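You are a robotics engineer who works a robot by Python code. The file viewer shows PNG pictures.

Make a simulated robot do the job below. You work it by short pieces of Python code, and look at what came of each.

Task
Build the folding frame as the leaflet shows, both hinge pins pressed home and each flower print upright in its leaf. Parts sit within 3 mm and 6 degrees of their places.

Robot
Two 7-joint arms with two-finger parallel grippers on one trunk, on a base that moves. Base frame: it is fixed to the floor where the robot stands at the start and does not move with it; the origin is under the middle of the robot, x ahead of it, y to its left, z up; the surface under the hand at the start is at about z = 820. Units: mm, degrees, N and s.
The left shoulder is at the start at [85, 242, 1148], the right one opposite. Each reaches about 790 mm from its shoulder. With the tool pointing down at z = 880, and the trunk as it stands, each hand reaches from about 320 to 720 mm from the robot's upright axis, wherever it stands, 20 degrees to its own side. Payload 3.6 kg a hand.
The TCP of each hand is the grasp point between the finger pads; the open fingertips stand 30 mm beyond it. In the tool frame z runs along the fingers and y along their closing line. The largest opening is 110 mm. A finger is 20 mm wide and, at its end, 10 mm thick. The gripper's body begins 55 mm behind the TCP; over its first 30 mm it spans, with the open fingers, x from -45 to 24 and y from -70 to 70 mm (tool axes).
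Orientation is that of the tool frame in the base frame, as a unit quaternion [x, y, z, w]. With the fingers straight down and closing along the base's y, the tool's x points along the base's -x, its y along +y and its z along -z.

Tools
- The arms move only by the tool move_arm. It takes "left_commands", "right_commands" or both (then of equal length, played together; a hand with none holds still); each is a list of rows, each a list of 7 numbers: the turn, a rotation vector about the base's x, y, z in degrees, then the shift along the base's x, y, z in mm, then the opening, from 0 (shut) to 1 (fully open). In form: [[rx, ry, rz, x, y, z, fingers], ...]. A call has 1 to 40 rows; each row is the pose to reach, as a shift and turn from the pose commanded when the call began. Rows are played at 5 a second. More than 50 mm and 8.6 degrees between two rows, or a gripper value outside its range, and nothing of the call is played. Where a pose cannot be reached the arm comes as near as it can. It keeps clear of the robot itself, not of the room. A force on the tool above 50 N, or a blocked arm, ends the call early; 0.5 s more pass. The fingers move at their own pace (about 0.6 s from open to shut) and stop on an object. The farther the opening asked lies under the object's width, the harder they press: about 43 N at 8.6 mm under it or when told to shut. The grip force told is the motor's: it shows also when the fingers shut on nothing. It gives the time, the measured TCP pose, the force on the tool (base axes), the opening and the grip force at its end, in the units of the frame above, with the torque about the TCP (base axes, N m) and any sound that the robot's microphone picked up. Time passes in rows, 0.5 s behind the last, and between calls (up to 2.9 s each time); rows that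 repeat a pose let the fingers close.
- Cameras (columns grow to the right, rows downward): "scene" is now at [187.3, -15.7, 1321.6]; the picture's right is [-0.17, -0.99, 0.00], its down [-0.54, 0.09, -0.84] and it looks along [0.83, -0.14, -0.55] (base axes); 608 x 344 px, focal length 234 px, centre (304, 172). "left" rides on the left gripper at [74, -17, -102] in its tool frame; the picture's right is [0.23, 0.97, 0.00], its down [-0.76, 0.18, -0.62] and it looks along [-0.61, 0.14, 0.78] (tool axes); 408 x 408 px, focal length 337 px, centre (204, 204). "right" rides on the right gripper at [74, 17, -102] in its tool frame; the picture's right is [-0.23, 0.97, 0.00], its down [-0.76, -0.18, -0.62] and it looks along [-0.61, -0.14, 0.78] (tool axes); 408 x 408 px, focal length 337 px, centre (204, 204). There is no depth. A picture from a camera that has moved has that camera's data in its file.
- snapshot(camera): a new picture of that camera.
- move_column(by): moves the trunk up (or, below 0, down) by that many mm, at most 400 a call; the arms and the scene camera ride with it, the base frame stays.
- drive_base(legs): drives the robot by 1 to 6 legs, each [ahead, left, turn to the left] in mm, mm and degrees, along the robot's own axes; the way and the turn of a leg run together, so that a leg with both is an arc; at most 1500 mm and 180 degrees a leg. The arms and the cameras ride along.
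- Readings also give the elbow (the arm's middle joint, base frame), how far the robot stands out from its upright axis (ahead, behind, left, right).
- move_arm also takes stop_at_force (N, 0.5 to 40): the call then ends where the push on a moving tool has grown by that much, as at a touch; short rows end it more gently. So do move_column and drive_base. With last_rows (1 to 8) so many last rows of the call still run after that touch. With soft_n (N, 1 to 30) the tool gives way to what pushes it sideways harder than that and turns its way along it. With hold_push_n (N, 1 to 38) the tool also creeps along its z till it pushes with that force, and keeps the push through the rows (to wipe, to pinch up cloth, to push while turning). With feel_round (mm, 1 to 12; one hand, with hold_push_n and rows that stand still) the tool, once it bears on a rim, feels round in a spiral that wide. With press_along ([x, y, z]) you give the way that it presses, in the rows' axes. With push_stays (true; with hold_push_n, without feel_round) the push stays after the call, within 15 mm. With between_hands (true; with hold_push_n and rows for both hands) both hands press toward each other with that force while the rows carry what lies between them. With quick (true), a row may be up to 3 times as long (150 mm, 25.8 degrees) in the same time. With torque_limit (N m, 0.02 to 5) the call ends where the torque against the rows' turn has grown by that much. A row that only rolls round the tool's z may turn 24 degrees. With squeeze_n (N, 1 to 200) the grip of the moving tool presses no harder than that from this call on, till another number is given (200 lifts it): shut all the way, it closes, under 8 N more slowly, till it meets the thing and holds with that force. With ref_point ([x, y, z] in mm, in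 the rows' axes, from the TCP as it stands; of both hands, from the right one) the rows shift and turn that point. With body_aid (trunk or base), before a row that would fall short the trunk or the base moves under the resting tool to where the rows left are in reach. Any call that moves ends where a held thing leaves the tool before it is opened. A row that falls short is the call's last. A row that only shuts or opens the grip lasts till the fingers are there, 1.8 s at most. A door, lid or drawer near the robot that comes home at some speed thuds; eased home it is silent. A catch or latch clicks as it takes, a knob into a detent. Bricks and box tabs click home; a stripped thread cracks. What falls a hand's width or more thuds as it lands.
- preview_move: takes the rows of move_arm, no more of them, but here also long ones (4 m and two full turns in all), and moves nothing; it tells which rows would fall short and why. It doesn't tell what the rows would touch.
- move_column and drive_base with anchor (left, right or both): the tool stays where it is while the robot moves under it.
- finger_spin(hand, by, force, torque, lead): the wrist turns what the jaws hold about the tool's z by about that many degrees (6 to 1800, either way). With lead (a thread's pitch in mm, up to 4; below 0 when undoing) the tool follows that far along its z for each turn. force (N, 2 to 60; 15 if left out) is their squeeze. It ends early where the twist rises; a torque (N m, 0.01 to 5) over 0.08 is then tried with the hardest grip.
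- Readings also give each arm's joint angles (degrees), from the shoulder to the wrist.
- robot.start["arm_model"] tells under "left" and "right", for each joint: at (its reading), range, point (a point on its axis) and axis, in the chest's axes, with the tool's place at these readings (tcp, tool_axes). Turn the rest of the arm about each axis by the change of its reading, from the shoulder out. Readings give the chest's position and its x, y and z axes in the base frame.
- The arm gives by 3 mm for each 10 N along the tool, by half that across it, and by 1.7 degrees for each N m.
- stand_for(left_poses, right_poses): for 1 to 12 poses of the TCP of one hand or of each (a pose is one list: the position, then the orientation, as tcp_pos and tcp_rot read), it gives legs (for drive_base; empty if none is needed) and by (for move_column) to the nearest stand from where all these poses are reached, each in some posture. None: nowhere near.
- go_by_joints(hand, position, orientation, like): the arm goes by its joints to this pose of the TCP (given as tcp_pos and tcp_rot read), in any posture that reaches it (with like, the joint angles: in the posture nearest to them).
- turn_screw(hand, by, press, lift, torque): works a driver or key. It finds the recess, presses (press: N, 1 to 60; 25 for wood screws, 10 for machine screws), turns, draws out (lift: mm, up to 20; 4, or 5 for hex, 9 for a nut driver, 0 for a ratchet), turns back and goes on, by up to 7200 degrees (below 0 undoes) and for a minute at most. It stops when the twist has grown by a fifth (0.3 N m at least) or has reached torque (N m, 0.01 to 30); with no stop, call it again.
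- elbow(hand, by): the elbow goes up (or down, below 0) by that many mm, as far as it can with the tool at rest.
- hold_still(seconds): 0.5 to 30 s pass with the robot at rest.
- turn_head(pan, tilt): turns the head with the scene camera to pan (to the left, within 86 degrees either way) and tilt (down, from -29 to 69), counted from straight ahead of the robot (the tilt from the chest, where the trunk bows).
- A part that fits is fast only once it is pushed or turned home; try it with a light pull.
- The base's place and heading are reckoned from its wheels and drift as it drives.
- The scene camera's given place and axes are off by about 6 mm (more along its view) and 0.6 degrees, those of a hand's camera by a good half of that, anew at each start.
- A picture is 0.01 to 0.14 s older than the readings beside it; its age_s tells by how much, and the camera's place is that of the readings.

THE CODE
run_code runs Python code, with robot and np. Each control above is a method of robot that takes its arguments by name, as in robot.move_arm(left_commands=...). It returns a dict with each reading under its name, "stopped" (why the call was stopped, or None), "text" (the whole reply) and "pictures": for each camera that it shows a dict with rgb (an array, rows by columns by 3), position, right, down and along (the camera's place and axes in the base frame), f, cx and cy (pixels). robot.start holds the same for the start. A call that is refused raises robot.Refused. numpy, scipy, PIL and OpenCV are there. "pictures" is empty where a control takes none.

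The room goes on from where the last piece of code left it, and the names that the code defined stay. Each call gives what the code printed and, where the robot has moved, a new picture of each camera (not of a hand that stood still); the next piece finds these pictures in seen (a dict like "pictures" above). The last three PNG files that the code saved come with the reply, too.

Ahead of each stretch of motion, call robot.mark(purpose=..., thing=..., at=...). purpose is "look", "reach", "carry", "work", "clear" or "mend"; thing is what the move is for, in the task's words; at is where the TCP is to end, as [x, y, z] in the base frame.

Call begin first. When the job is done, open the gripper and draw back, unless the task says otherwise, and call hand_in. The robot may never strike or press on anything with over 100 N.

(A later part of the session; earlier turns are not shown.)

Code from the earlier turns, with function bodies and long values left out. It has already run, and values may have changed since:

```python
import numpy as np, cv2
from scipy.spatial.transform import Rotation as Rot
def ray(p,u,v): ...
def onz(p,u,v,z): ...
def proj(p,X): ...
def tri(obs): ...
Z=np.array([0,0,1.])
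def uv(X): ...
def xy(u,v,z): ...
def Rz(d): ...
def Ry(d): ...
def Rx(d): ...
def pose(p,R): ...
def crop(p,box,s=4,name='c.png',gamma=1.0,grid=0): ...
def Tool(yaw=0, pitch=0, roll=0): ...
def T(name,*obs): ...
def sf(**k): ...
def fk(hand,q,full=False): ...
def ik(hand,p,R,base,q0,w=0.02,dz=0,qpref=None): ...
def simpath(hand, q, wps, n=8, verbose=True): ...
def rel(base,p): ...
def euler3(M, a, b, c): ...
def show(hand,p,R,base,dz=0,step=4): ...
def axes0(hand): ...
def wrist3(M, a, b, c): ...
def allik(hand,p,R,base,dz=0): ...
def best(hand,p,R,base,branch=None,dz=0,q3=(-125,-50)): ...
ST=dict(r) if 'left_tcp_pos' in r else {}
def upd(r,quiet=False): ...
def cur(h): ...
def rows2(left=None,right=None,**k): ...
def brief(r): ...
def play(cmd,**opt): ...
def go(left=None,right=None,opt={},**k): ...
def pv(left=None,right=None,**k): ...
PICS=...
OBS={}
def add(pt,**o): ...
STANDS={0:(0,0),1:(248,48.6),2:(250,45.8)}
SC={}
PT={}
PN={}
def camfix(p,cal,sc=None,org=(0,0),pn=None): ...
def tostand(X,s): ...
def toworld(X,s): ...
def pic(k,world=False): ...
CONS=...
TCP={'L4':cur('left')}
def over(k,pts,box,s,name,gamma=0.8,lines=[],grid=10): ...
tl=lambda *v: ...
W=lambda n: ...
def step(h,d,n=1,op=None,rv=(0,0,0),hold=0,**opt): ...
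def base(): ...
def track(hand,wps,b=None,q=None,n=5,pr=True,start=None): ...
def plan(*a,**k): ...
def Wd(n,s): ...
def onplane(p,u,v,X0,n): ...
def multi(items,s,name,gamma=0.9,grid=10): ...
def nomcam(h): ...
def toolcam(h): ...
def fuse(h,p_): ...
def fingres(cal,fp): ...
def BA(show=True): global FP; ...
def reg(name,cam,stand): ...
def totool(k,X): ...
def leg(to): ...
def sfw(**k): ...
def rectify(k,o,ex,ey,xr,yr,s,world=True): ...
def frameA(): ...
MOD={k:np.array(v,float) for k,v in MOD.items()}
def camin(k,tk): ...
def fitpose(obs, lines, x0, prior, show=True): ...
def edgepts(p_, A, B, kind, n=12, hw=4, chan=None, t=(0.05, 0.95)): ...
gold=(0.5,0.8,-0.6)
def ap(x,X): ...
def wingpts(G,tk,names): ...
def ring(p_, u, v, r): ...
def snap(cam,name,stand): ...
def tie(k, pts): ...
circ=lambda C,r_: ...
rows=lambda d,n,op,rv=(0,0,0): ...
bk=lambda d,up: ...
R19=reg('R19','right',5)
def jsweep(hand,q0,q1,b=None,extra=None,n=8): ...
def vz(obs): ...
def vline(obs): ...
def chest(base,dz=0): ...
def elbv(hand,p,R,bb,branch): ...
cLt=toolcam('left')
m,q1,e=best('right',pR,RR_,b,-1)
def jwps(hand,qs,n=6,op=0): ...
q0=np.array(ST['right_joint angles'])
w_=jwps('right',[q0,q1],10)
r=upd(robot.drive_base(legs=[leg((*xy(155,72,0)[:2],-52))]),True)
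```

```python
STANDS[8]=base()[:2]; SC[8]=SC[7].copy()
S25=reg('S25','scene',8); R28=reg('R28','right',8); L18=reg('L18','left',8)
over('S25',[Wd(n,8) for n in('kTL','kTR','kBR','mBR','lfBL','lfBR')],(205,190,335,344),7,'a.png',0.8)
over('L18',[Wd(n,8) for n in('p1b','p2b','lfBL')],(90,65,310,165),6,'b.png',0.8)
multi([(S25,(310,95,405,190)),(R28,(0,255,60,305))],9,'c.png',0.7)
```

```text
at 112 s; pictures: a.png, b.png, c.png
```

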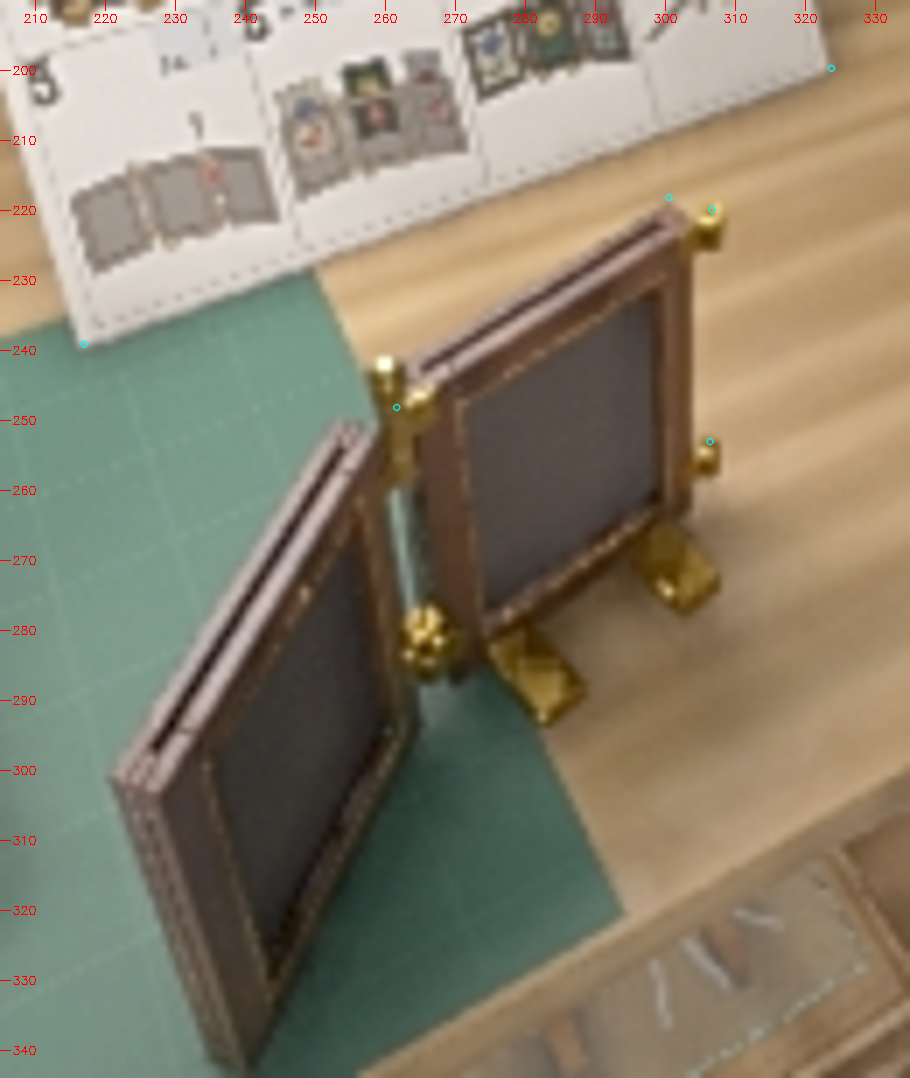

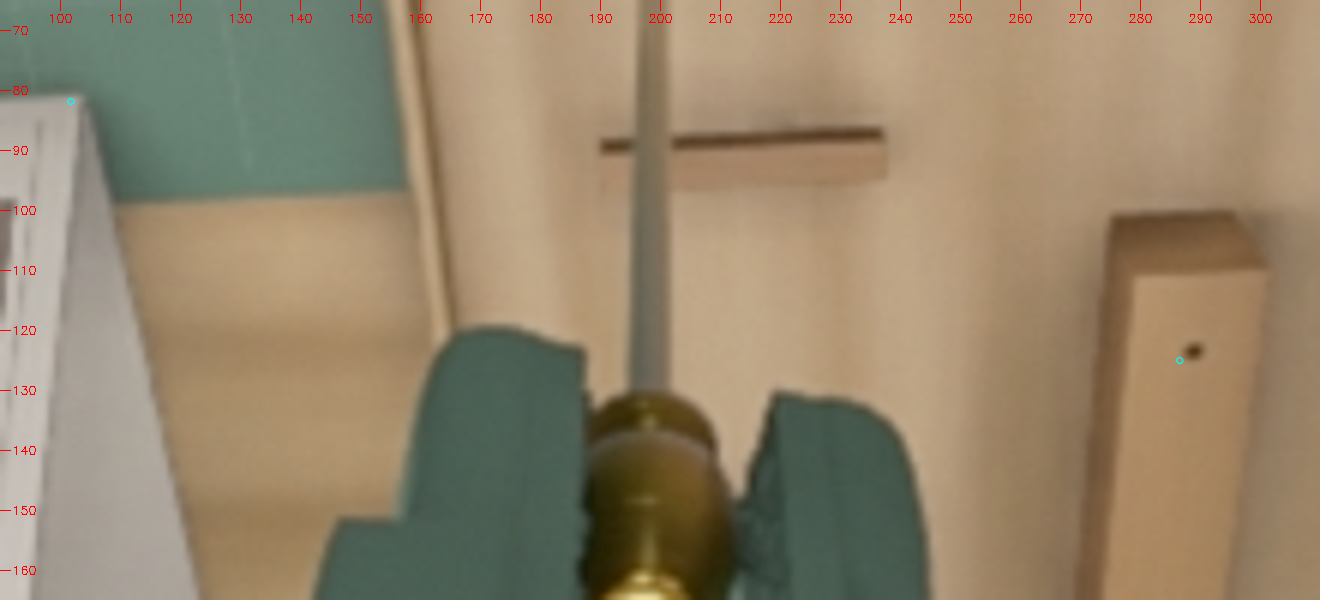

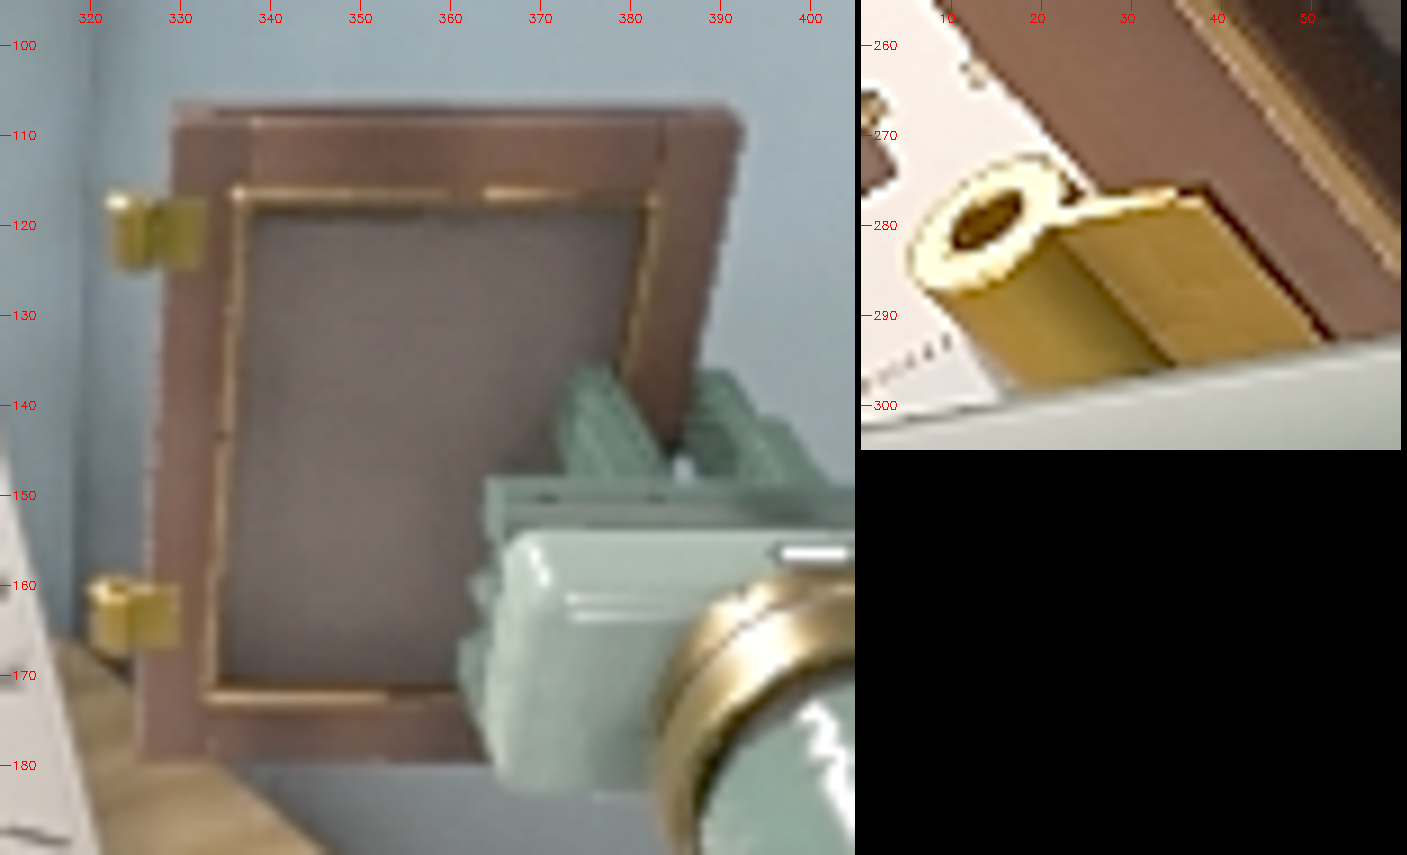

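```python
add('lfBL',L18=(103.3,81.3),S25=(216.3,240)); add('p1b',L18=(288.9,123.4)); add('lfBR',S25=(323.3,200.3)); add('p2b',L15=(201,52.9))
add('kTR2',R20=(250.9,91.6),S18=(368.3,206.5),S25=(305.9,220.7),R19=tuple(ring(R19,80,172,4)[:2]))
add('kBR2',R20=(237.8,46.6),S18=(360.2,247.7),S25=(305.8,253.8),R19=tuple(ring(R19,112,106,3)[:2]))
add('lfBL',S18=(288.9,197.3)); print(OBS['kTR2'],OBS['kBR2'])
CONS.append(lambda d:np.r_[(d['kTR2']-d['kBR2'])[:2],d['kTR2'][2]-d['kTR'][2],d['kBR2'][2]-d['kBR'][2]]/0.2)
BA()
print(PT['kTR'],PT['kTR2'],'stand',Wd('kTR2',8),Wd('kTL',8))
cRt=toolcam('right'); cS=camin('S25','R28')
obs=[(cRt,MOD['lL'],(14.1,279.4),.7),(cRt,MOD['wTR'],(148.7,42),.8)]
obs+=[(cS,MOD[n],u,.8) for n,u in dict(TL=(329,108.7),TR=(392.6,109.3),BL=(325.3,179.3),wTL=(336.3,116.3),wTR=(383,116.8),wBL=(333.3,172.3),uL=(324.2,117.2),lL=(322.5,159.8)).items()]
lines=[]
for A,B,a_,b_,kind,ch in [('wTL','wTR',(4,80),(144,43),'ridge',gold),('wTR','wBR',(151,50),(180,145),'ridge',gold),('wTR','wBR',(192,185),(216,262),'ridge',gold),('wTL','wBL',(3,212),(62,288),'ridge',gold),('TR','BR',(190,3),(221,130),'edge',(1,0,-1)),('TL','BL',(2,246),(20,268),'edge',None),('TL','TR',(3,28),(85,3),'edge',None)]:
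    for u in edgepts(R28,a_,b_,kind,4,6,ch): lines.append((cRt,MOD[A],MOD[B],u,1.0))
GB_=fitpose(obs,lines[:-4],[72,-53,19,0,0,0],np.array([2,1,1,1.0,0.5,1.0]))
for n in ('uL','lL','BL','BR'): print(n,ap(GB_,MOD[n]))
print([totool('R24',Wd(n,6)) for n in ('B_no','B_nh','B_fo','B_fh')])
```

```text
{'R20': (250.9, 91.6), 'S18': (368.3, 206.5), 'S25': (305.9, 220.7), 'R19': (np.float64(78.92225532427712), np.float64(173.43839756080342))} {'R20': (237.8, 46.6), 'S18': (360.2, 247.7), 'S25': (305.8, 253.8), 'R19': (np.float64(111.91265717523734), np.float64(107.28422005016793))}
cost 216.5 dof 401 FP [ 9.8  1.  30.2]
scene [-0.79, -3.78, -5.41, 0.27, 0.01, 0.0] +- [0.66, 0.95, 0.74, 0.08, 0.07, 0.06]
left [0.72, 2.33, 3.15, -0.08, 0.61, 0.06] +- [0.27, 0.49, 0.74, 0.1, 0.09, 0.07]
right [-1.14, -1.78, -3.52, -0.08, -0.11, 0.27] +- [0.25, 0.47, 0.75, 0.08, 0.08, 0.07]
{0: [0.0, 0.0, 0.0], 1: [-0.96, -1.84, 0.23], 2: [-0.3, -0.46, 0.36], 3: [-1.84, -2.25, -0.25], 4: [-2.99, 1.29, -0.1], 5: [-2.52, 2.19, -0.14], 6: [-2.12, -2.61, -0.15], 7: [-2.62, -2.86, 1.14], 8: [-0.78, -2.9, 0.88]}
  big S19 B_nh [-1.1  2.2]
  big S8 lfTR [ 0.2 -1.3]
[ 606.7 -366.1  991.3] [ 606.4 -365.2  991.3] stand [ 600.9 -369.   991.3] [ 602.8 -230.6  991.3]
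fit [70.91, -52.79, 20.02, 1.48, 0.51, 0.18] sd [0.18, 0.17, 0.62, 0.48, 0.35, 0.12] 
 res [ 0.2  1.9 -1.2 -0.8  1.  -0.1  0.6 -0.7  0.1 -0.4  2.   0.5  0.2 -0.1
 -0.  -0.1  1.4 -0.1  0.7  0.7  0.3  0.1  0.   0.1  1.1  0.   0.   0.9
  1.7  1.2  1.   1.7 -1.  -0.9 -1.  -1.  -1.2 -0.9 -0.8 -0.6  0.2  0.
 -0.1  0.  -0.5  0.2  1.   1.5  1.   0.2]
uL [  54.  -122.7   17.7]
lL [ -46.1 -123.    18.6]
BL [ -97.2 -115.3   19.9]
BR [-97.6   8.6  23.1]
[array([71.2,  8.7, 20.5]), array([  71.1, -114.4,   20.1]), array([-98.8,   8.8,  20.4]), array([ -97.8, -115.3,   20.1])]
at 112 s; pictures: none, as the robot has not moved
```

```python
K2=Wd('kTR2',8); KB2=Wd('kBR2',8); KL=tostand(PT['kTL'],8); hd2=np.degrees(np.arctan2(*(K2-KL)[[0,1]]*[1,-1])); print(K2,hd2)
RW2=Tool(hd2-30,90,180); AX2=np.array([-97.5,-123.5,20.0]); yW2=RW2.apply([0,1,0]); zW2=RW2.apply([0,0,1])
PW2=np.array([K2[0],K2[1],K2[2]-168.3])-RW2.apply(AX2); print(PW2,uv(PW2))
RW2b=RW2*Rz(-0.2)
wr=[(PW2+38*yW2+[-8,0,130],Tool(hd2-33,90,180),0),(PW2+26*yW2+[0,0,55],RW2b,0,30),(PW2+19*yW2+[0,0,8],RW2b,0,20)]
RP2=Tool(-30); wl=[(K2+[40,70,220],Tool(-30),0),(K2+[0,0,186+22],RP2,0,20)]
q=track('right',wr+[(PW2,RW2)]); track('left',wl+[(K2+[0,0,35],RP2)])
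print([round(elbv('right',w[0],w[1],base(),-1)) for w in wr])
c=rows2(wl,wr,mm=38); print(len(c['left_commands']),robot.preview_move(**c)['text'])
```

```text
[ 600.9 -369.   991.3] -0.7822693440230493
[ 520.5 -464.9  920.5] [ 606.4 -345.4  920.5]
   q [  92.   25. -124.   95.   -9.  -73.  -29.] jump 7 margin 23 el [ 106. -450. 1218.]
   q [  82.   19. -125.   82.  -19.  -70.  -23.] jump 3 margin 22 el [ 128. -431. 1164.]
   q [  76.   15. -125.   73.  -24.  -70.  -18.] jump 2 margin 22 el [ 141. -412. 1130.]
   q [  75.   12. -126.   71.  -22.  -72.  -18.] jump 1 margin 21 el [ 154. -402. 1123.]
   q [ 116.   24.  -97.   68.  149. -122.  108.] jump 10 margin 12 el [ 643.  -14. 1351.]
   q [ 112.    7.  -94.   48.  146. -123.  106.] jump 5 margin 16 el [ 587.  -85. 1336.]
   q [  95.   11.  -95.   57.  124. -102.   99.] jump 6 margin 24 el [ 610.  -81. 1241.]
[-423, -397, -375]
15 every row is in reach
at 112 s; pictures: scene
```

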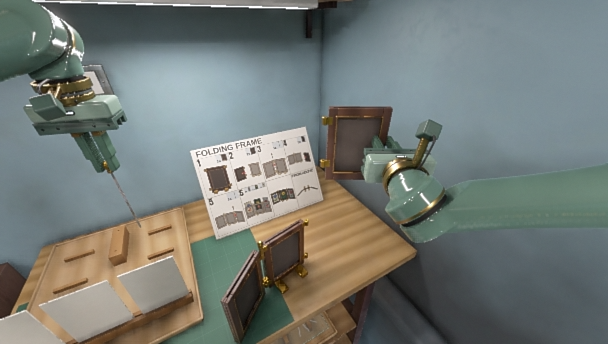

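```python
robot.mark(purpose="carry",thing="right leaf",at=PW2.round().tolist())
r=play(c)
L19=snap('left','L19',8); R29=snap('right','R29',8); S26=snap('scene','S26',8)
over('L19',[K2,KB2]+[TCP['R29'][0]+TCP['R29'][1].apply([x,-123.5,20]) for x in (53.7,-46.4)],(160,0,250,75),14,'a.png',0.9,grid=5)
crop(S26,(255,205,375,300),10,'b.png',0.8,5);
```

```text
t 116.4 stopped None
  left [ 601.8 -370.4 1199.7] [0.257, 0.966, -0.002, 0.0] F [-0.2 -1.2 -0.9] T [-0.02, -0.03, -0.02] w 11.6 g 42.8 q [115, 7, -102, 48, 150, -118, 102]
  right [ 510.  -481.9  926.7] [0.682, -0.187, 0.68, 0.193] F [ 0.1 -0.1 -1.7] T [-0.04, 0.07, 0.01] w 17.3 g 43.4 q [74, 15, -124, 72, -24, -70, -20]
  >> left joints allow a turn about the tool's z of: [300.0, -80.0]
  >> right joints allow a turn about the tool's z of: [240.0, -170.0]
  >> stops so far: 1
at 116 s; pictures: scene, right, left, a.png, b.png
```

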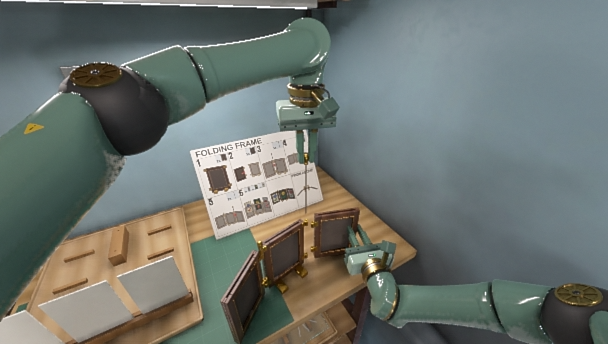

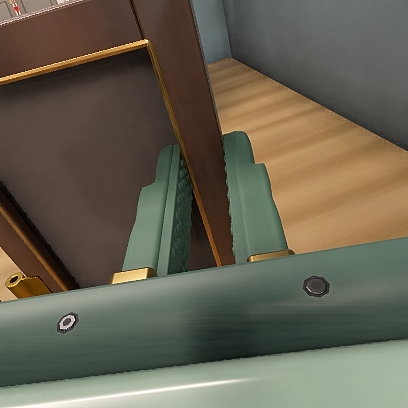

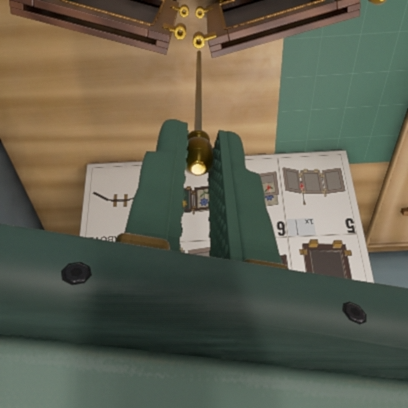

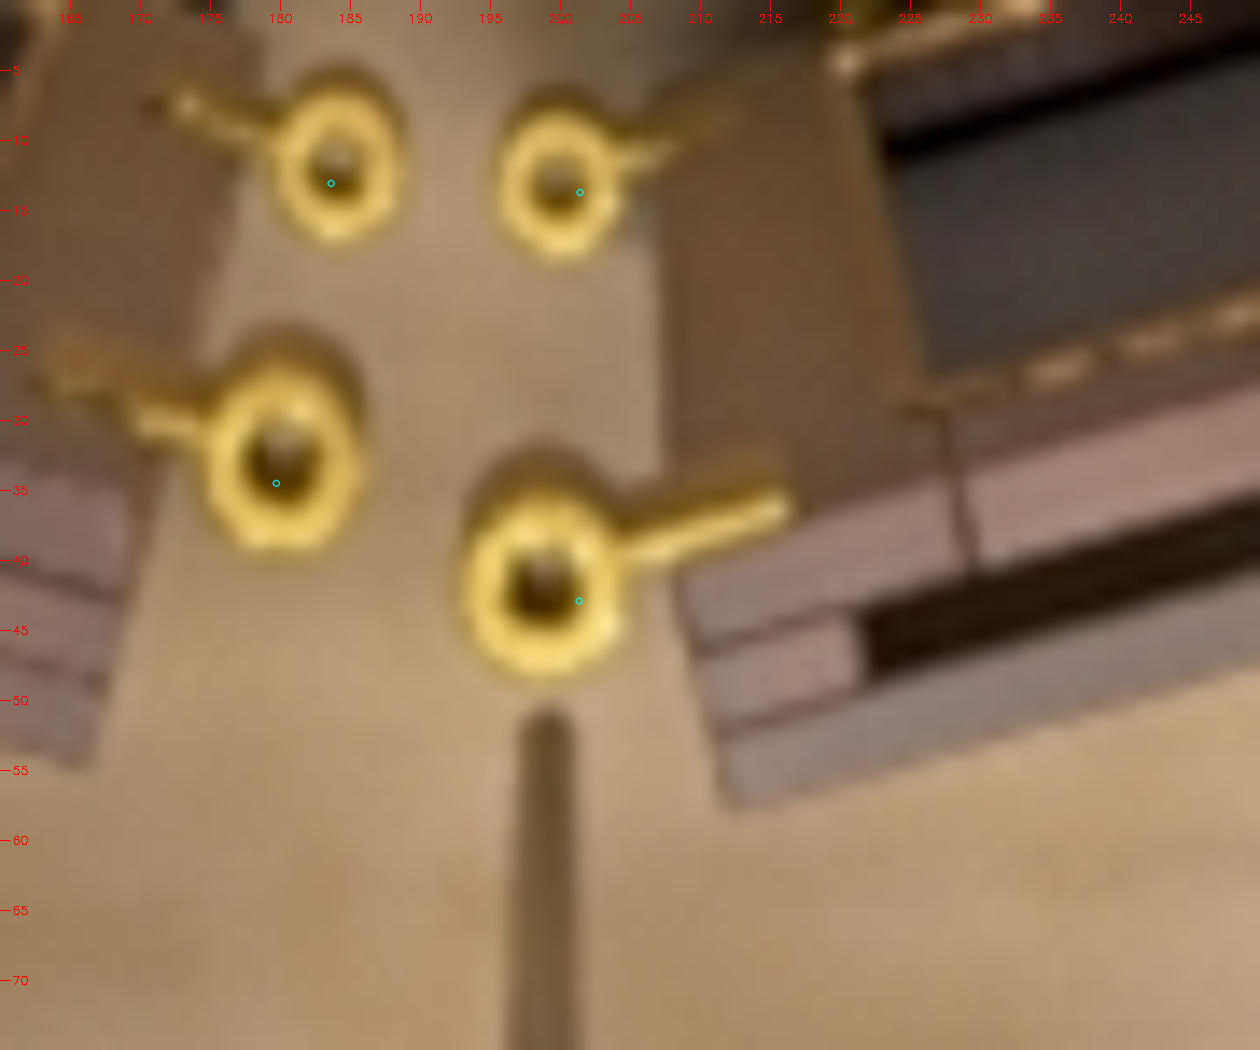

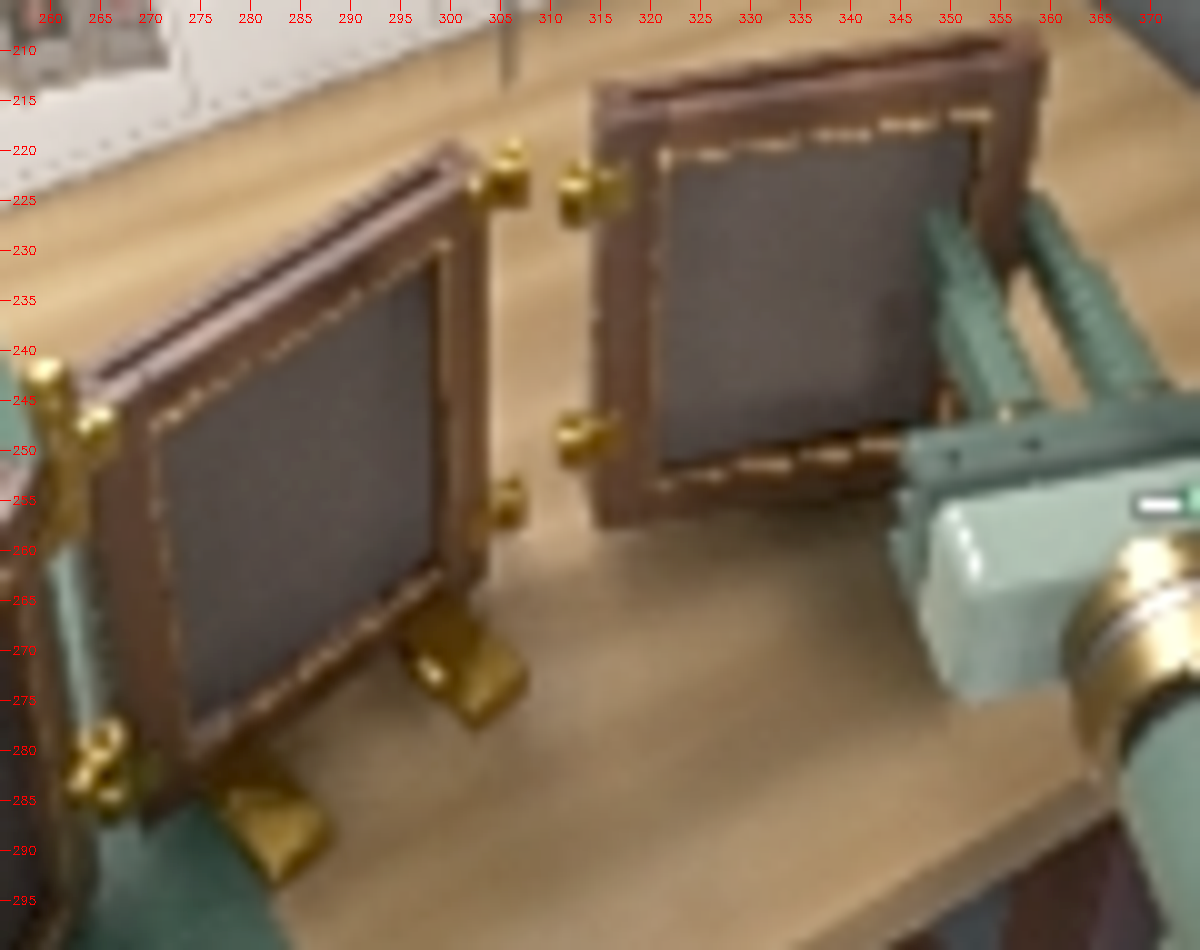

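```python
c=pic('L19'); zt=991.3
gT=ring(L19,198.9,41.7,4.3)[:2]; gB=ring(L19,200,13,3.3)[:2]; gu=ring(L19,180.2,32.8,4.2)[:2]; gl=ring(L19,184.2,11.8,3.4)[:2]
zu=TCP['R29'][0][2]+53.7
XT=onz(c,*gT,zt); XB=onz(c,*gB,zt-133.5); Xu=onz(c,*gu,zu); Xl=onz(c,*gl,zu-100.1)
print(gT,gB,gu,gl); print(XT,XB,Xu,Xl)
crop(L19,(0,0,408,70),3,'a.png',0.8,10)
def linedir(k,a_,b_,z,kind='valley',hw=4):
    E=edgepts(PICS[k][0],a_,b_,kind,14,hw); X=np.array([onz(pic(k),*e,z) for e in E]); m_=X.mean(0); d=np.linalg.svd(X-m_)[2][0]
    return m_,d*np.sign(d@(X[-1]-X[0])),np.abs((X-m_)@np.cross(d,Z)).max()
m_,d,e=linedir('L19',(222,46.3),(345,11),zt); print('middle slot',m_,np.degrees(np.arctan2(d[1],d[0]))-90,e)
m_,d,e=linedir('L19',(153,42),(25,9),zu+17.1); print('wing slot',m_,np.degrees(np.arctan2(d[1],d[0]))+90,e)
```

```text
[198.9  42. ] [200.   13.4] [180.1  33.1] [184.1  12. ]
[ 599.6 -370.8  991.3] [ 600.  -370.5  857.8] [ 590.6 -385.   980.7] [ 590.3 -385.7  880.6]
middle slot [ 609.3 -301.   991.3] -1.0456088921682607 0.0845278660789338
wing slot [ 561.1 -450.6  997.8] -30.604838093248517 0.13596358550438967
at 116 s; pictures: a.png
```

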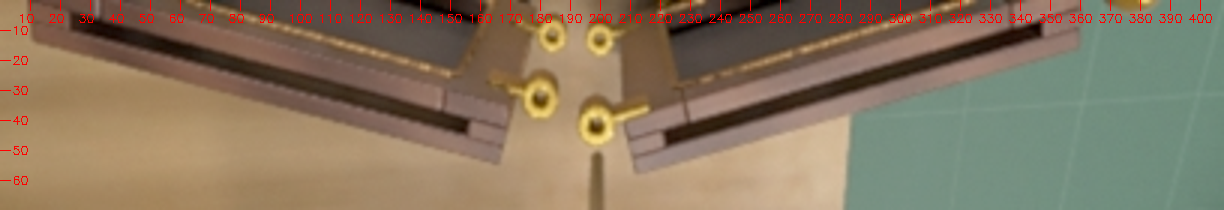

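```python
r=step('right',np.r_[(-4*yW2)[:2],-2.5],n=2,rv=(0.38,-0.24,0))
r=step('right',[0,0,-8],n=7,stop_at_force=2.5)
L20=snap('left','L20',8); R30=snap('right','R30',8)
def hinge(k,gT0,gB0,gu0,gl0):
    p_=PICS[k][0]; gT=ring(p_,*gT0,4.3)[:2]; gB=ring(p_,*gB0,3.3)[:2] if gB0 is not None else None
    tie(k,[(K2,gT)]+([(KB2,gB)] if gB is not None else [])); c=pic(k); out=[]
    for g0,r_,dz in((gu0,4.2,17.1),(gl0,3.4,117.2)):
        if g0 is None: continue
        g_=ring(p_,*g0,r_)[:2]; out.append(onz(c,*g_,K2[2]-dz)-K2); print(g_.round(2).tolist(),out[-1].round(2).tolist())
    print('top',gT.round(2).tolist(),'bottom',gB)
    return out
K2=np.array([599.8,-370.65,991.3]); KB2=K2-[0,0,133.5]
c=pic('L20'); o=hinge('L20',gT,gB,proj(c,K2+[-7.2,-11.3,-17.1]),proj(c,K2+[-7.2,-11.3,-117.2]))
crop(L20,(165,0,235,65),12,'a.png',0.9,5);
```

```text
t 117.1 stopped None
  left [ 601.5 -370.7 1199.5] [0.257, 0.966, -0.002, 0.0] F [ 0.1  0.4 -0.3] T [0.01, 0.01, 0.0] w 11.6 g 43.3 q [115, 7, -102, 48, 150, -118, 102]
  right [ 512.2 -479.5  923.7] [0.681, -0.19, 0.681, 0.19] F [ 0.2  0.2 -1.4] T [-0.03, 0.07, 0.02] w 17.3 g 42.4 q [74, 15, -124, 71, -25, -70, -19]
  >> right joints allow a turn about the tool's z of: [240.0, -170.0]
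  >> stops so far: 1
t 119.0 stopped stopped in row 7 (right hand): the force on the tool changed by as much as was asked; the commanded pose now lies on the row's line, as far along as the tool got
  left [ 601.5 -370.5 1199.5] [0.257, 0.966, -0.002, 0.0] F [-0.3 -0.1  0. ] T [0.01, 0.02, 0.0] w 11.6 g 43.2 q [115, 7, -102, 48, 150, -118, 102]
  right [ 511.9 -478.6  919.4] [0.681, -0.191, 0.682, 0.188] F [ 0.8 -0.9 -0.8] T [-0.02, 0.04, -0.02] w 17.3 g 43.7 q [73, 14, -123, 70, -25, -70, -18]
  >> right joints allow a turn about the tool's z of: [230.0, -170.0]
  >> stops so far: 1
  >> stopped in row 7 (right hand): the force on the tool changed by as much as was asked; the commanded pose now lies on the row's line, as far along as the tool got
[184.05, 33.1] [-7.27, -11.76, -17.1]
[188.2, 12.77] [-6.86, -11.39, -117.2]
top [198.99, 42.39] bottom [200.   13.6]
at 119 s; pictures: scene, right, a.png
```

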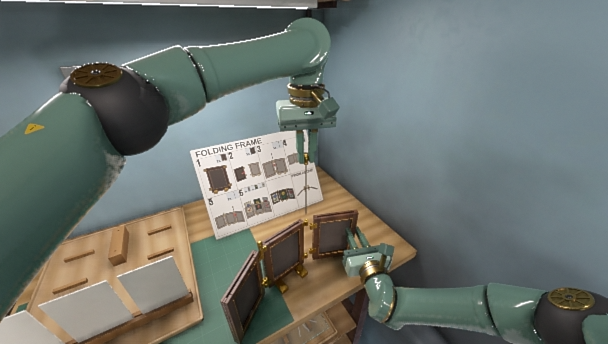

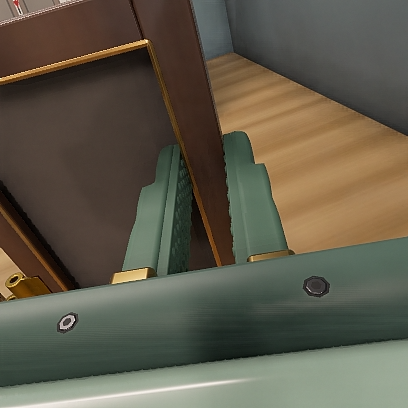

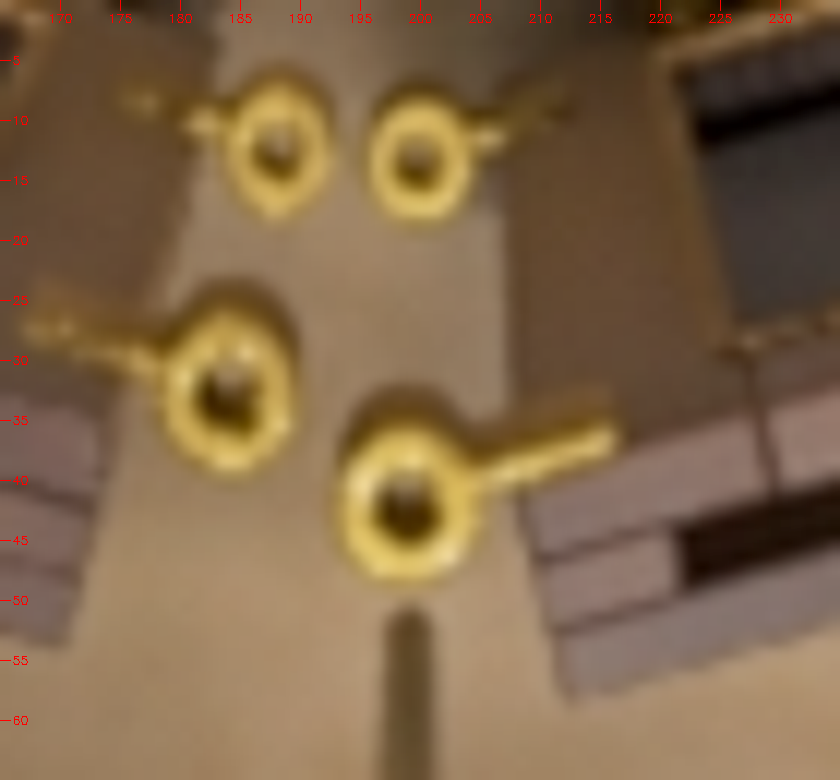

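```python
robot.mark(purpose="work",thing="right leaf",at=[519,-467,919])
print('hinge as seen',(onz(pic('L20'),198.99,42.39,K2[2])-K2).round(2).tolist(),(onz(pic('L20'),200,13.6,KB2[2])-KB2).round(2).tolist())
r=step('right',[3.55,5.8,-0.2],n=3)
L21=snap('left','L21',8); c=pic('L20')
o=hinge('L21',(199,42.4),(200,13.6),proj(c,K2+[-3.6,-5.8,-17.1]),proj(c,K2+[-3.5,-5.7,-117.2]))
crop(L21,(165,0,235,65),12,'a.png',0.9,5);
```

```text
hinge as seen [-0.08, -0.08, 0.0] [0.14, 0.14, 0.0]
t 119.9 stopped None
  left [ 601.5 -370.6 1199.6] [0.257, 0.966, -0.002, 0.0] F [-0.3 -0.7 -0.2] T [0.0, 0.04, 0.04] w 11.6 g 43.4 q [115, 7, -102, 48, 150, -118, 102]
  right [ 516.6 -472.6  919.1] [0.681, -0.192, 0.682, 0.187] F [ 0.   0.1 -1.6] T [-0.05, 0.06, 0.0] w 17.3 g 42.9 q [73, 14, -123, 70, -25, -70, -19]
  >> right joints allow a turn about the tool's z of: [230.0, -170.0]
  >> stops so far: 1
[192.36, 35.89] [-3.07, -5.45, -17.1]
[194.35, 14.89] [-2.94, -5.48, -117.2]
top [199.01, 42.38] bottom [200.   13.6]
at 120 s; pictures: scene, right, a.png
```

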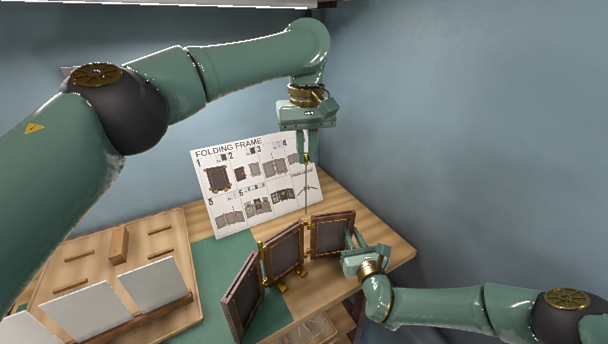

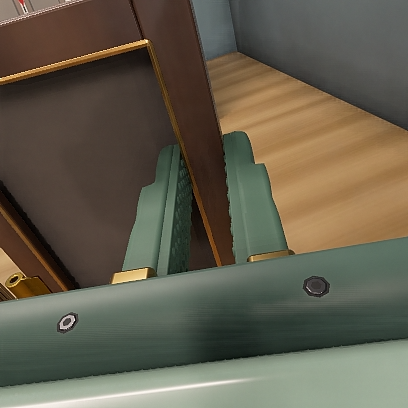

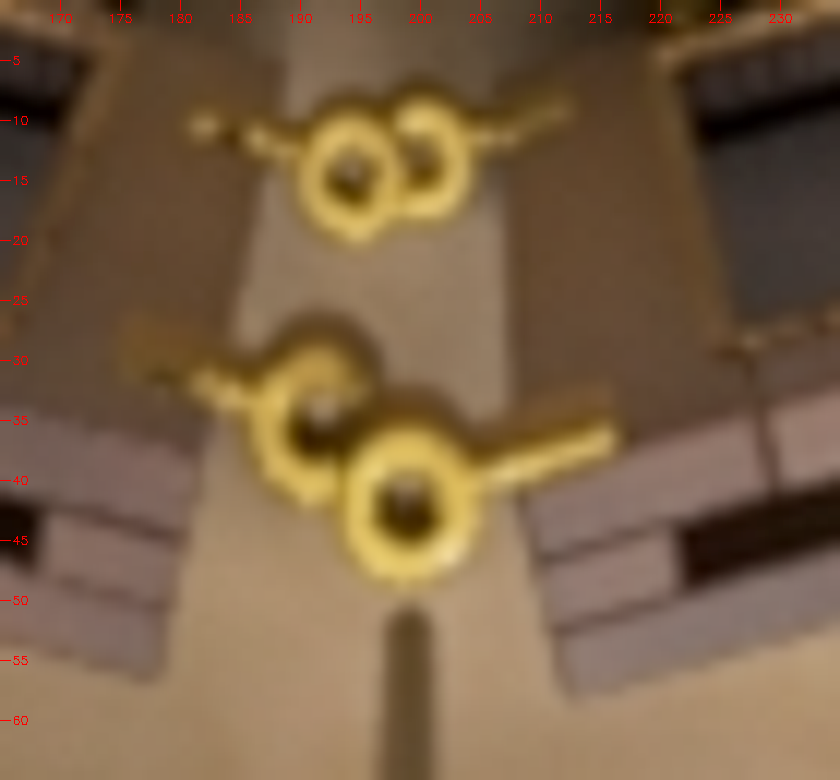

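```python
r=step('right',[3.0,5.3,0],n=3)
L22=snap('left','L22',8); S27=snap('scene','S27',8); c=pic('L21')
o=hinge('L22',(199,42.4),None,None,proj(c,K2+[0,0,-117.2])); PN['L22']=PN['L21'] if np.allclose(PICS['L22'][0]['position'],PICS['L21'][0]['position'],atol=.3) else PN['L22']
print(proj(c,K2+[0,0,-117.2]))
p,R=TCP['L22']
for z in (185,187): 
    X=p+R.apply(onz(cLt,199,52,z)); print(z,(onz(pic('L22'),199,52,X[2])-K2).round(2).tolist())
print('head',(onz(pic('L22'),197.7,167.7,p[2]-12.5)-K2).round(2).tolist())
tie('S27',[(K2,(305.9,220.7))]); X,e=tri([(pic('L22'),199,52),(pic('S27'),305.8,214)]); print(X-K2,e)
multi([(L22,(180,0,220,65)),(S27,(295,195,320,265))],12,'a.png',0.9,5);
```

```text
t 120.8 stopped None
  left [ 601.6 -370.6 1199.6] [0.257, 0.966, -0.002, 0.0] F [-0.1  0.8 -1.1] T [0.02, -0.02, 0.02] w 11.6 g 42.5 q [115, 7, -102, 48, 150, -118, 102]
  right [ 520.1 -469.4  920.2] [0.681, -0.19, 0.682, 0.187] F [-0.5  0.  -1.2] T [-0.03, 0.05, -0.02] w 17.3 g 43.0 q [73, 13, -122, 70, -24, -70, -20]
  >> right joints allow a turn about the tool's z of: [230.0, -170.0]
  >> stops so far: 1
[198.89, 16.53] [0.15, -0.92, -117.2]
top [199.02, 42.43] bottom None
[199.8  16.2]
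185 [1.81, -0.44, 22.62]
187 [2.3, -0.6, 20.62]
head [0.94, 0.5, 195.11]
[ 1.8 -0.6 21.9] [0.2, 0.2]
at 121 s; pictures: scene, right, a.png
```

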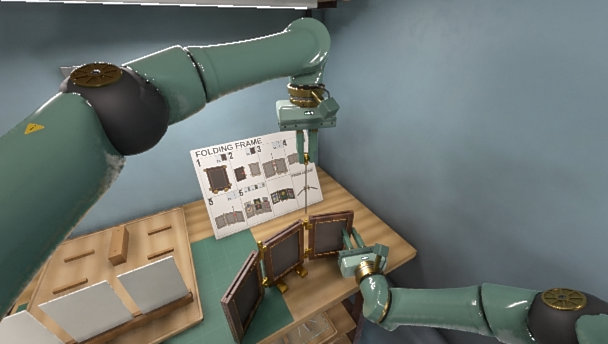

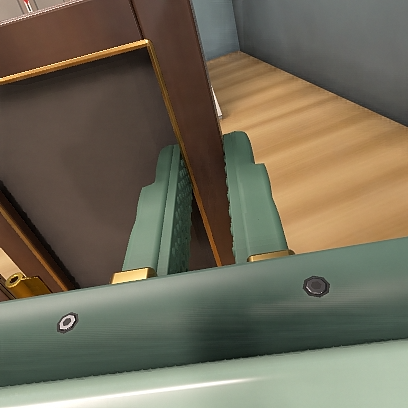

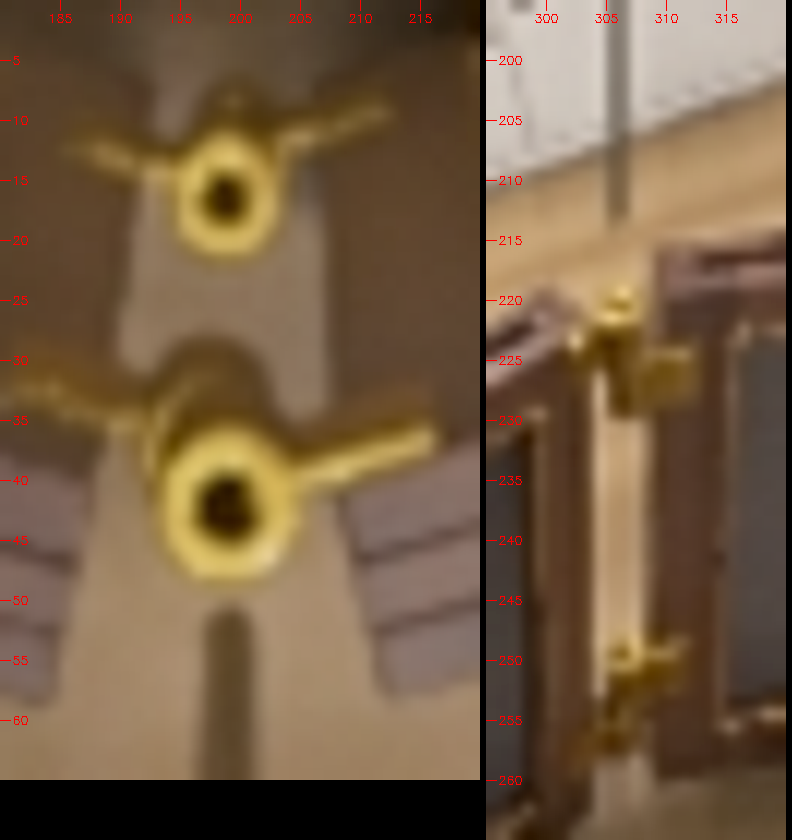

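```python
robot.mark(purpose="work",thing="hinge pin",at=[600,-371,1026])
r=play(dict(left_commands=rows([-0.95,-0.5,-18.5],3,0,(0.33,0.3,0)),right_commands=rows([0,1.1,0],3,0)))
L23=snap('left','L23',8); S28=snap('scene','S28',8); c=pic('L23')
print(proj(c,K2),proj(c,K2-[0,0,117.2]))
multi([(L23,(180,0,220,70)),(S28,(295,195,320,265))],12,'a.png',0.9,5);
```

```text
t 121.9 stopped None
  left [ 600.8 -369.  1180. ] [0.257, 0.966, 0.0, -0.003] F [-0.5  0.3 -0.4] T [0.0, -0.03, 0.0] w 11.6 g 43.0 q [113, 8, -102, 50, 148, -116, 102]
  right [ 520.  -466.9  919.7] [0.681, -0.19, 0.682, 0.187] F [ 0.   0.2 -1.7] T [-0.08, 0.05, 0.03] w 17.3 g 43.0 q [72, 13, -122, 70, -24, -70, -20]
  >> left joints allow a turn about the tool's z of: [300.0, -80.0]
  >> right joints allow a turn about the tool's z of: [230.0, -170.0]
  >> stops so far: 1
[198.1  50.5] [198.6  22.1]
at 122 s; pictures: scene, left, a.png
```

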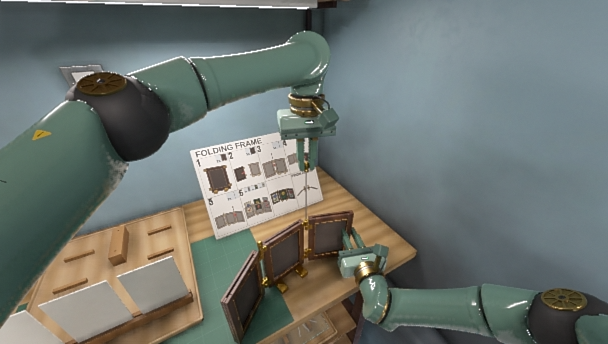

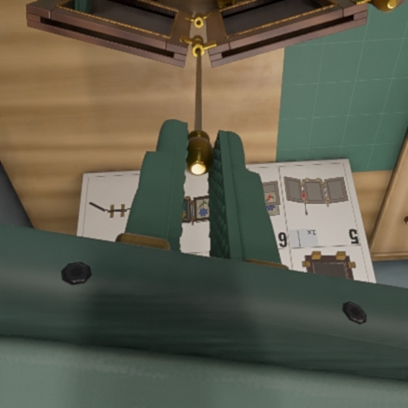

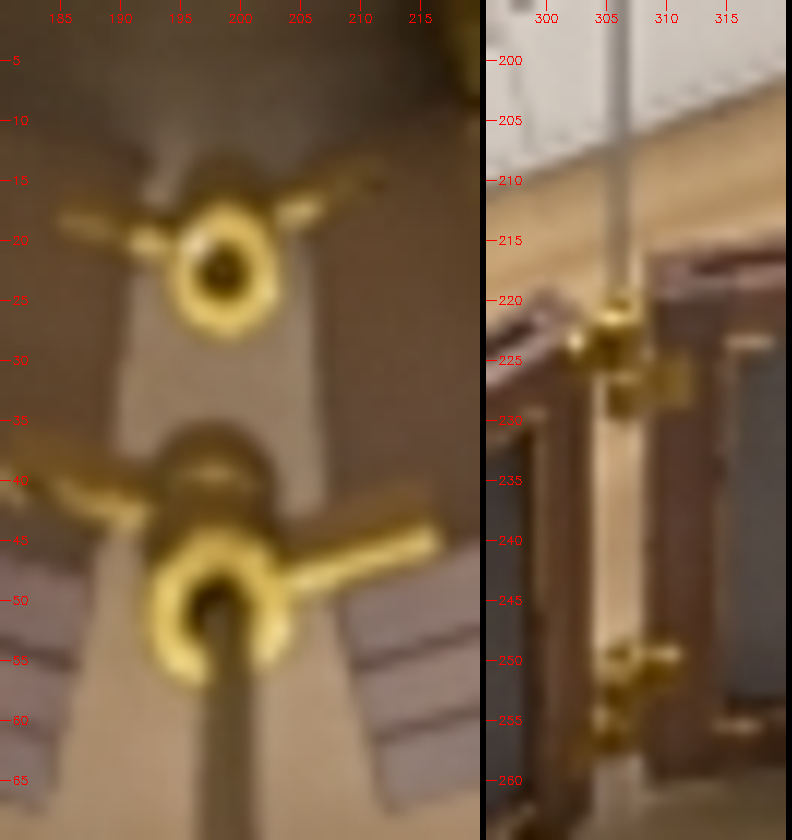

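```python
rr=[[0,0,0,-0.3,-0.7,-1.0,0.0]]+[[0,0,0,-0.3,-0.7,-1-5.0*i,0.0] for i in range(1,10)]
r=play(dict(left_commands=rr),stop_at_force=4)
if not r['stopped']:
    r=step('left',[0,0,-66],n=14,stop_at_force=14)
L24=snap('left','L24',8); S29=snap('scene','S29',8)
multi([(L24,(170,25,230,135)),(S29,(295,195,320,265))],8,'a.png',0.9,5);
```

```text
t 124.2 stopped None
  left [ 600.7 -369.2 1133.6] [0.257, 0.966, 0.0, -0.003] F [-0.4 -0.4  0. ] T [-0.01, 0.01, 0.06] w 11.6 g 42.4 q [109, 10, -102, 54, 142, -110, 100]
  right [ 520.1 -466.9  919.7] [0.681, -0.191, 0.682, 0.187] F [ 0.2  0.  -2. ] T [-0.03, 0.06, 0.0] w 17.3 g 43.1 q [72, 13, -122, 70, -24, -70, -20]
  >> left joints allow a turn about the tool's z of: [300.0, -80.0]
  >> stops so far: 1
t 127.5 stopped None
  left [ 600.1 -370.6 1070.3] [0.257, 0.966, 0.001, -0.002] F [ 0.5 -0.1  5.3] T [0.03, -0.09, 0.0] w 11.6 g 43.4 q [103, 10, -103, 56, 134, -102, 98]
  right [ 519.8 -466.7  920. ] [0.681, -0.191, 0.682, 0.188] F [ 1.   0.1 -1.2] T [-0.06, 0.1, -0.01] w 17.3 g 42.6 q [72, 13, -122, 70, -24, -70, -20]
  >> left joints allow a turn about the tool's z of: [290.0, -90.0]
  >> stops so far: 1
at 127 s; pictures: scene, left, a.png
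```

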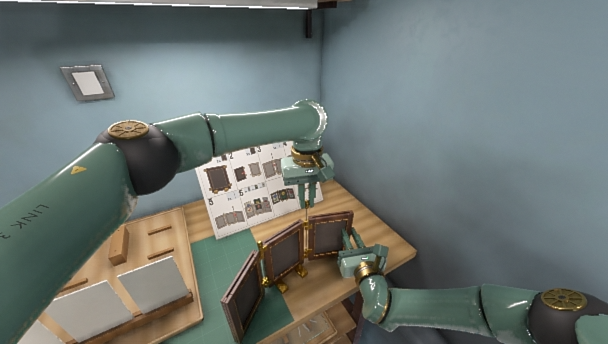

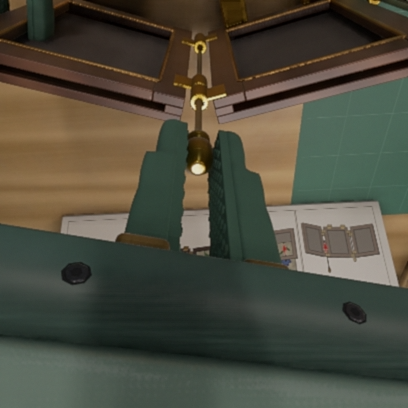

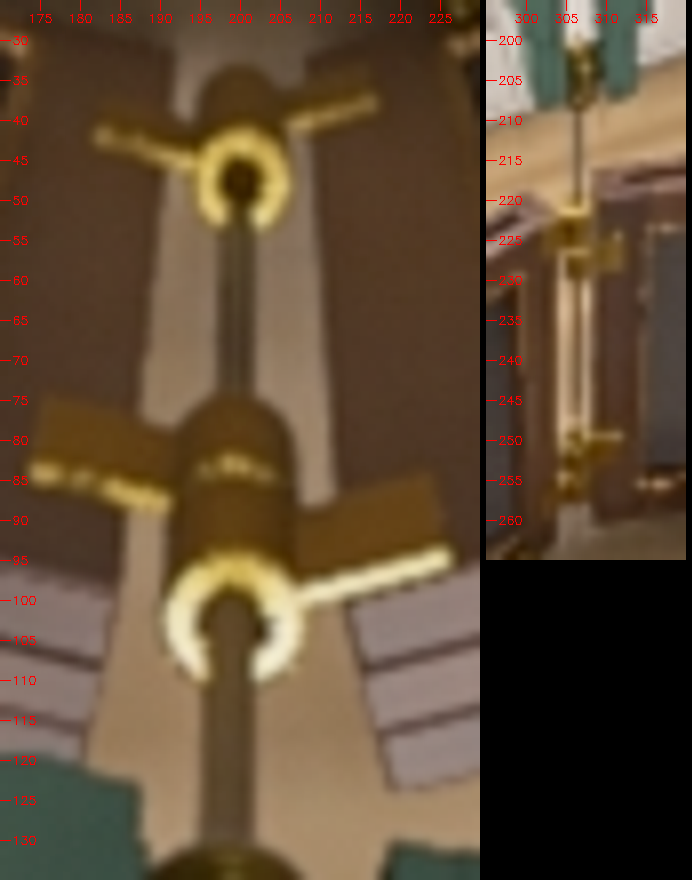

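```python
r=step('left',[0.1,0.3,-54],n=15,stop_at_force=15)
L25=snap('left','L25',8); S30=snap('scene','S30',8)
multi([(L25,(165,40,235,180)),(S30,(295,195,320,265))],7,'a.png',0.8,5);
```

```text
t 131.2 stopped stopped in row 15 (left hand): the force on the tool changed by as much as was asked; the commanded pose now lies on the row's line, as far along as the tool got
  left [ 600.8 -370.3 1026.4] [0.258, 0.966, 0.0, -0.003] F [0.3 0.1 1.5] T [0.02, -0.01, -0.02] w 11.6 g 43.0 q [98, 10, -103, 56, 129, -98, 96]
  right [ 519.6 -466.8  919.9] [0.681, -0.191, 0.681, 0.191] F [ 0.1  0.4 -0.7] T [-0.01, 0.02, 0.02] w 17.3 g 43.0 q [72, 13, -122, 70, -24, -70, -21]
  >> left joints allow a turn about the tool's z of: [280.0, -90.0]
  >> heard: snap
  >> stops so far: 1
  >> stopped in row 15 (left hand): the force on the tool changed by as much as was asked; the commanded pose now lies on the row's line, as far along as the tool got
at 131 s; pictures: scene, right, left, a.png
```

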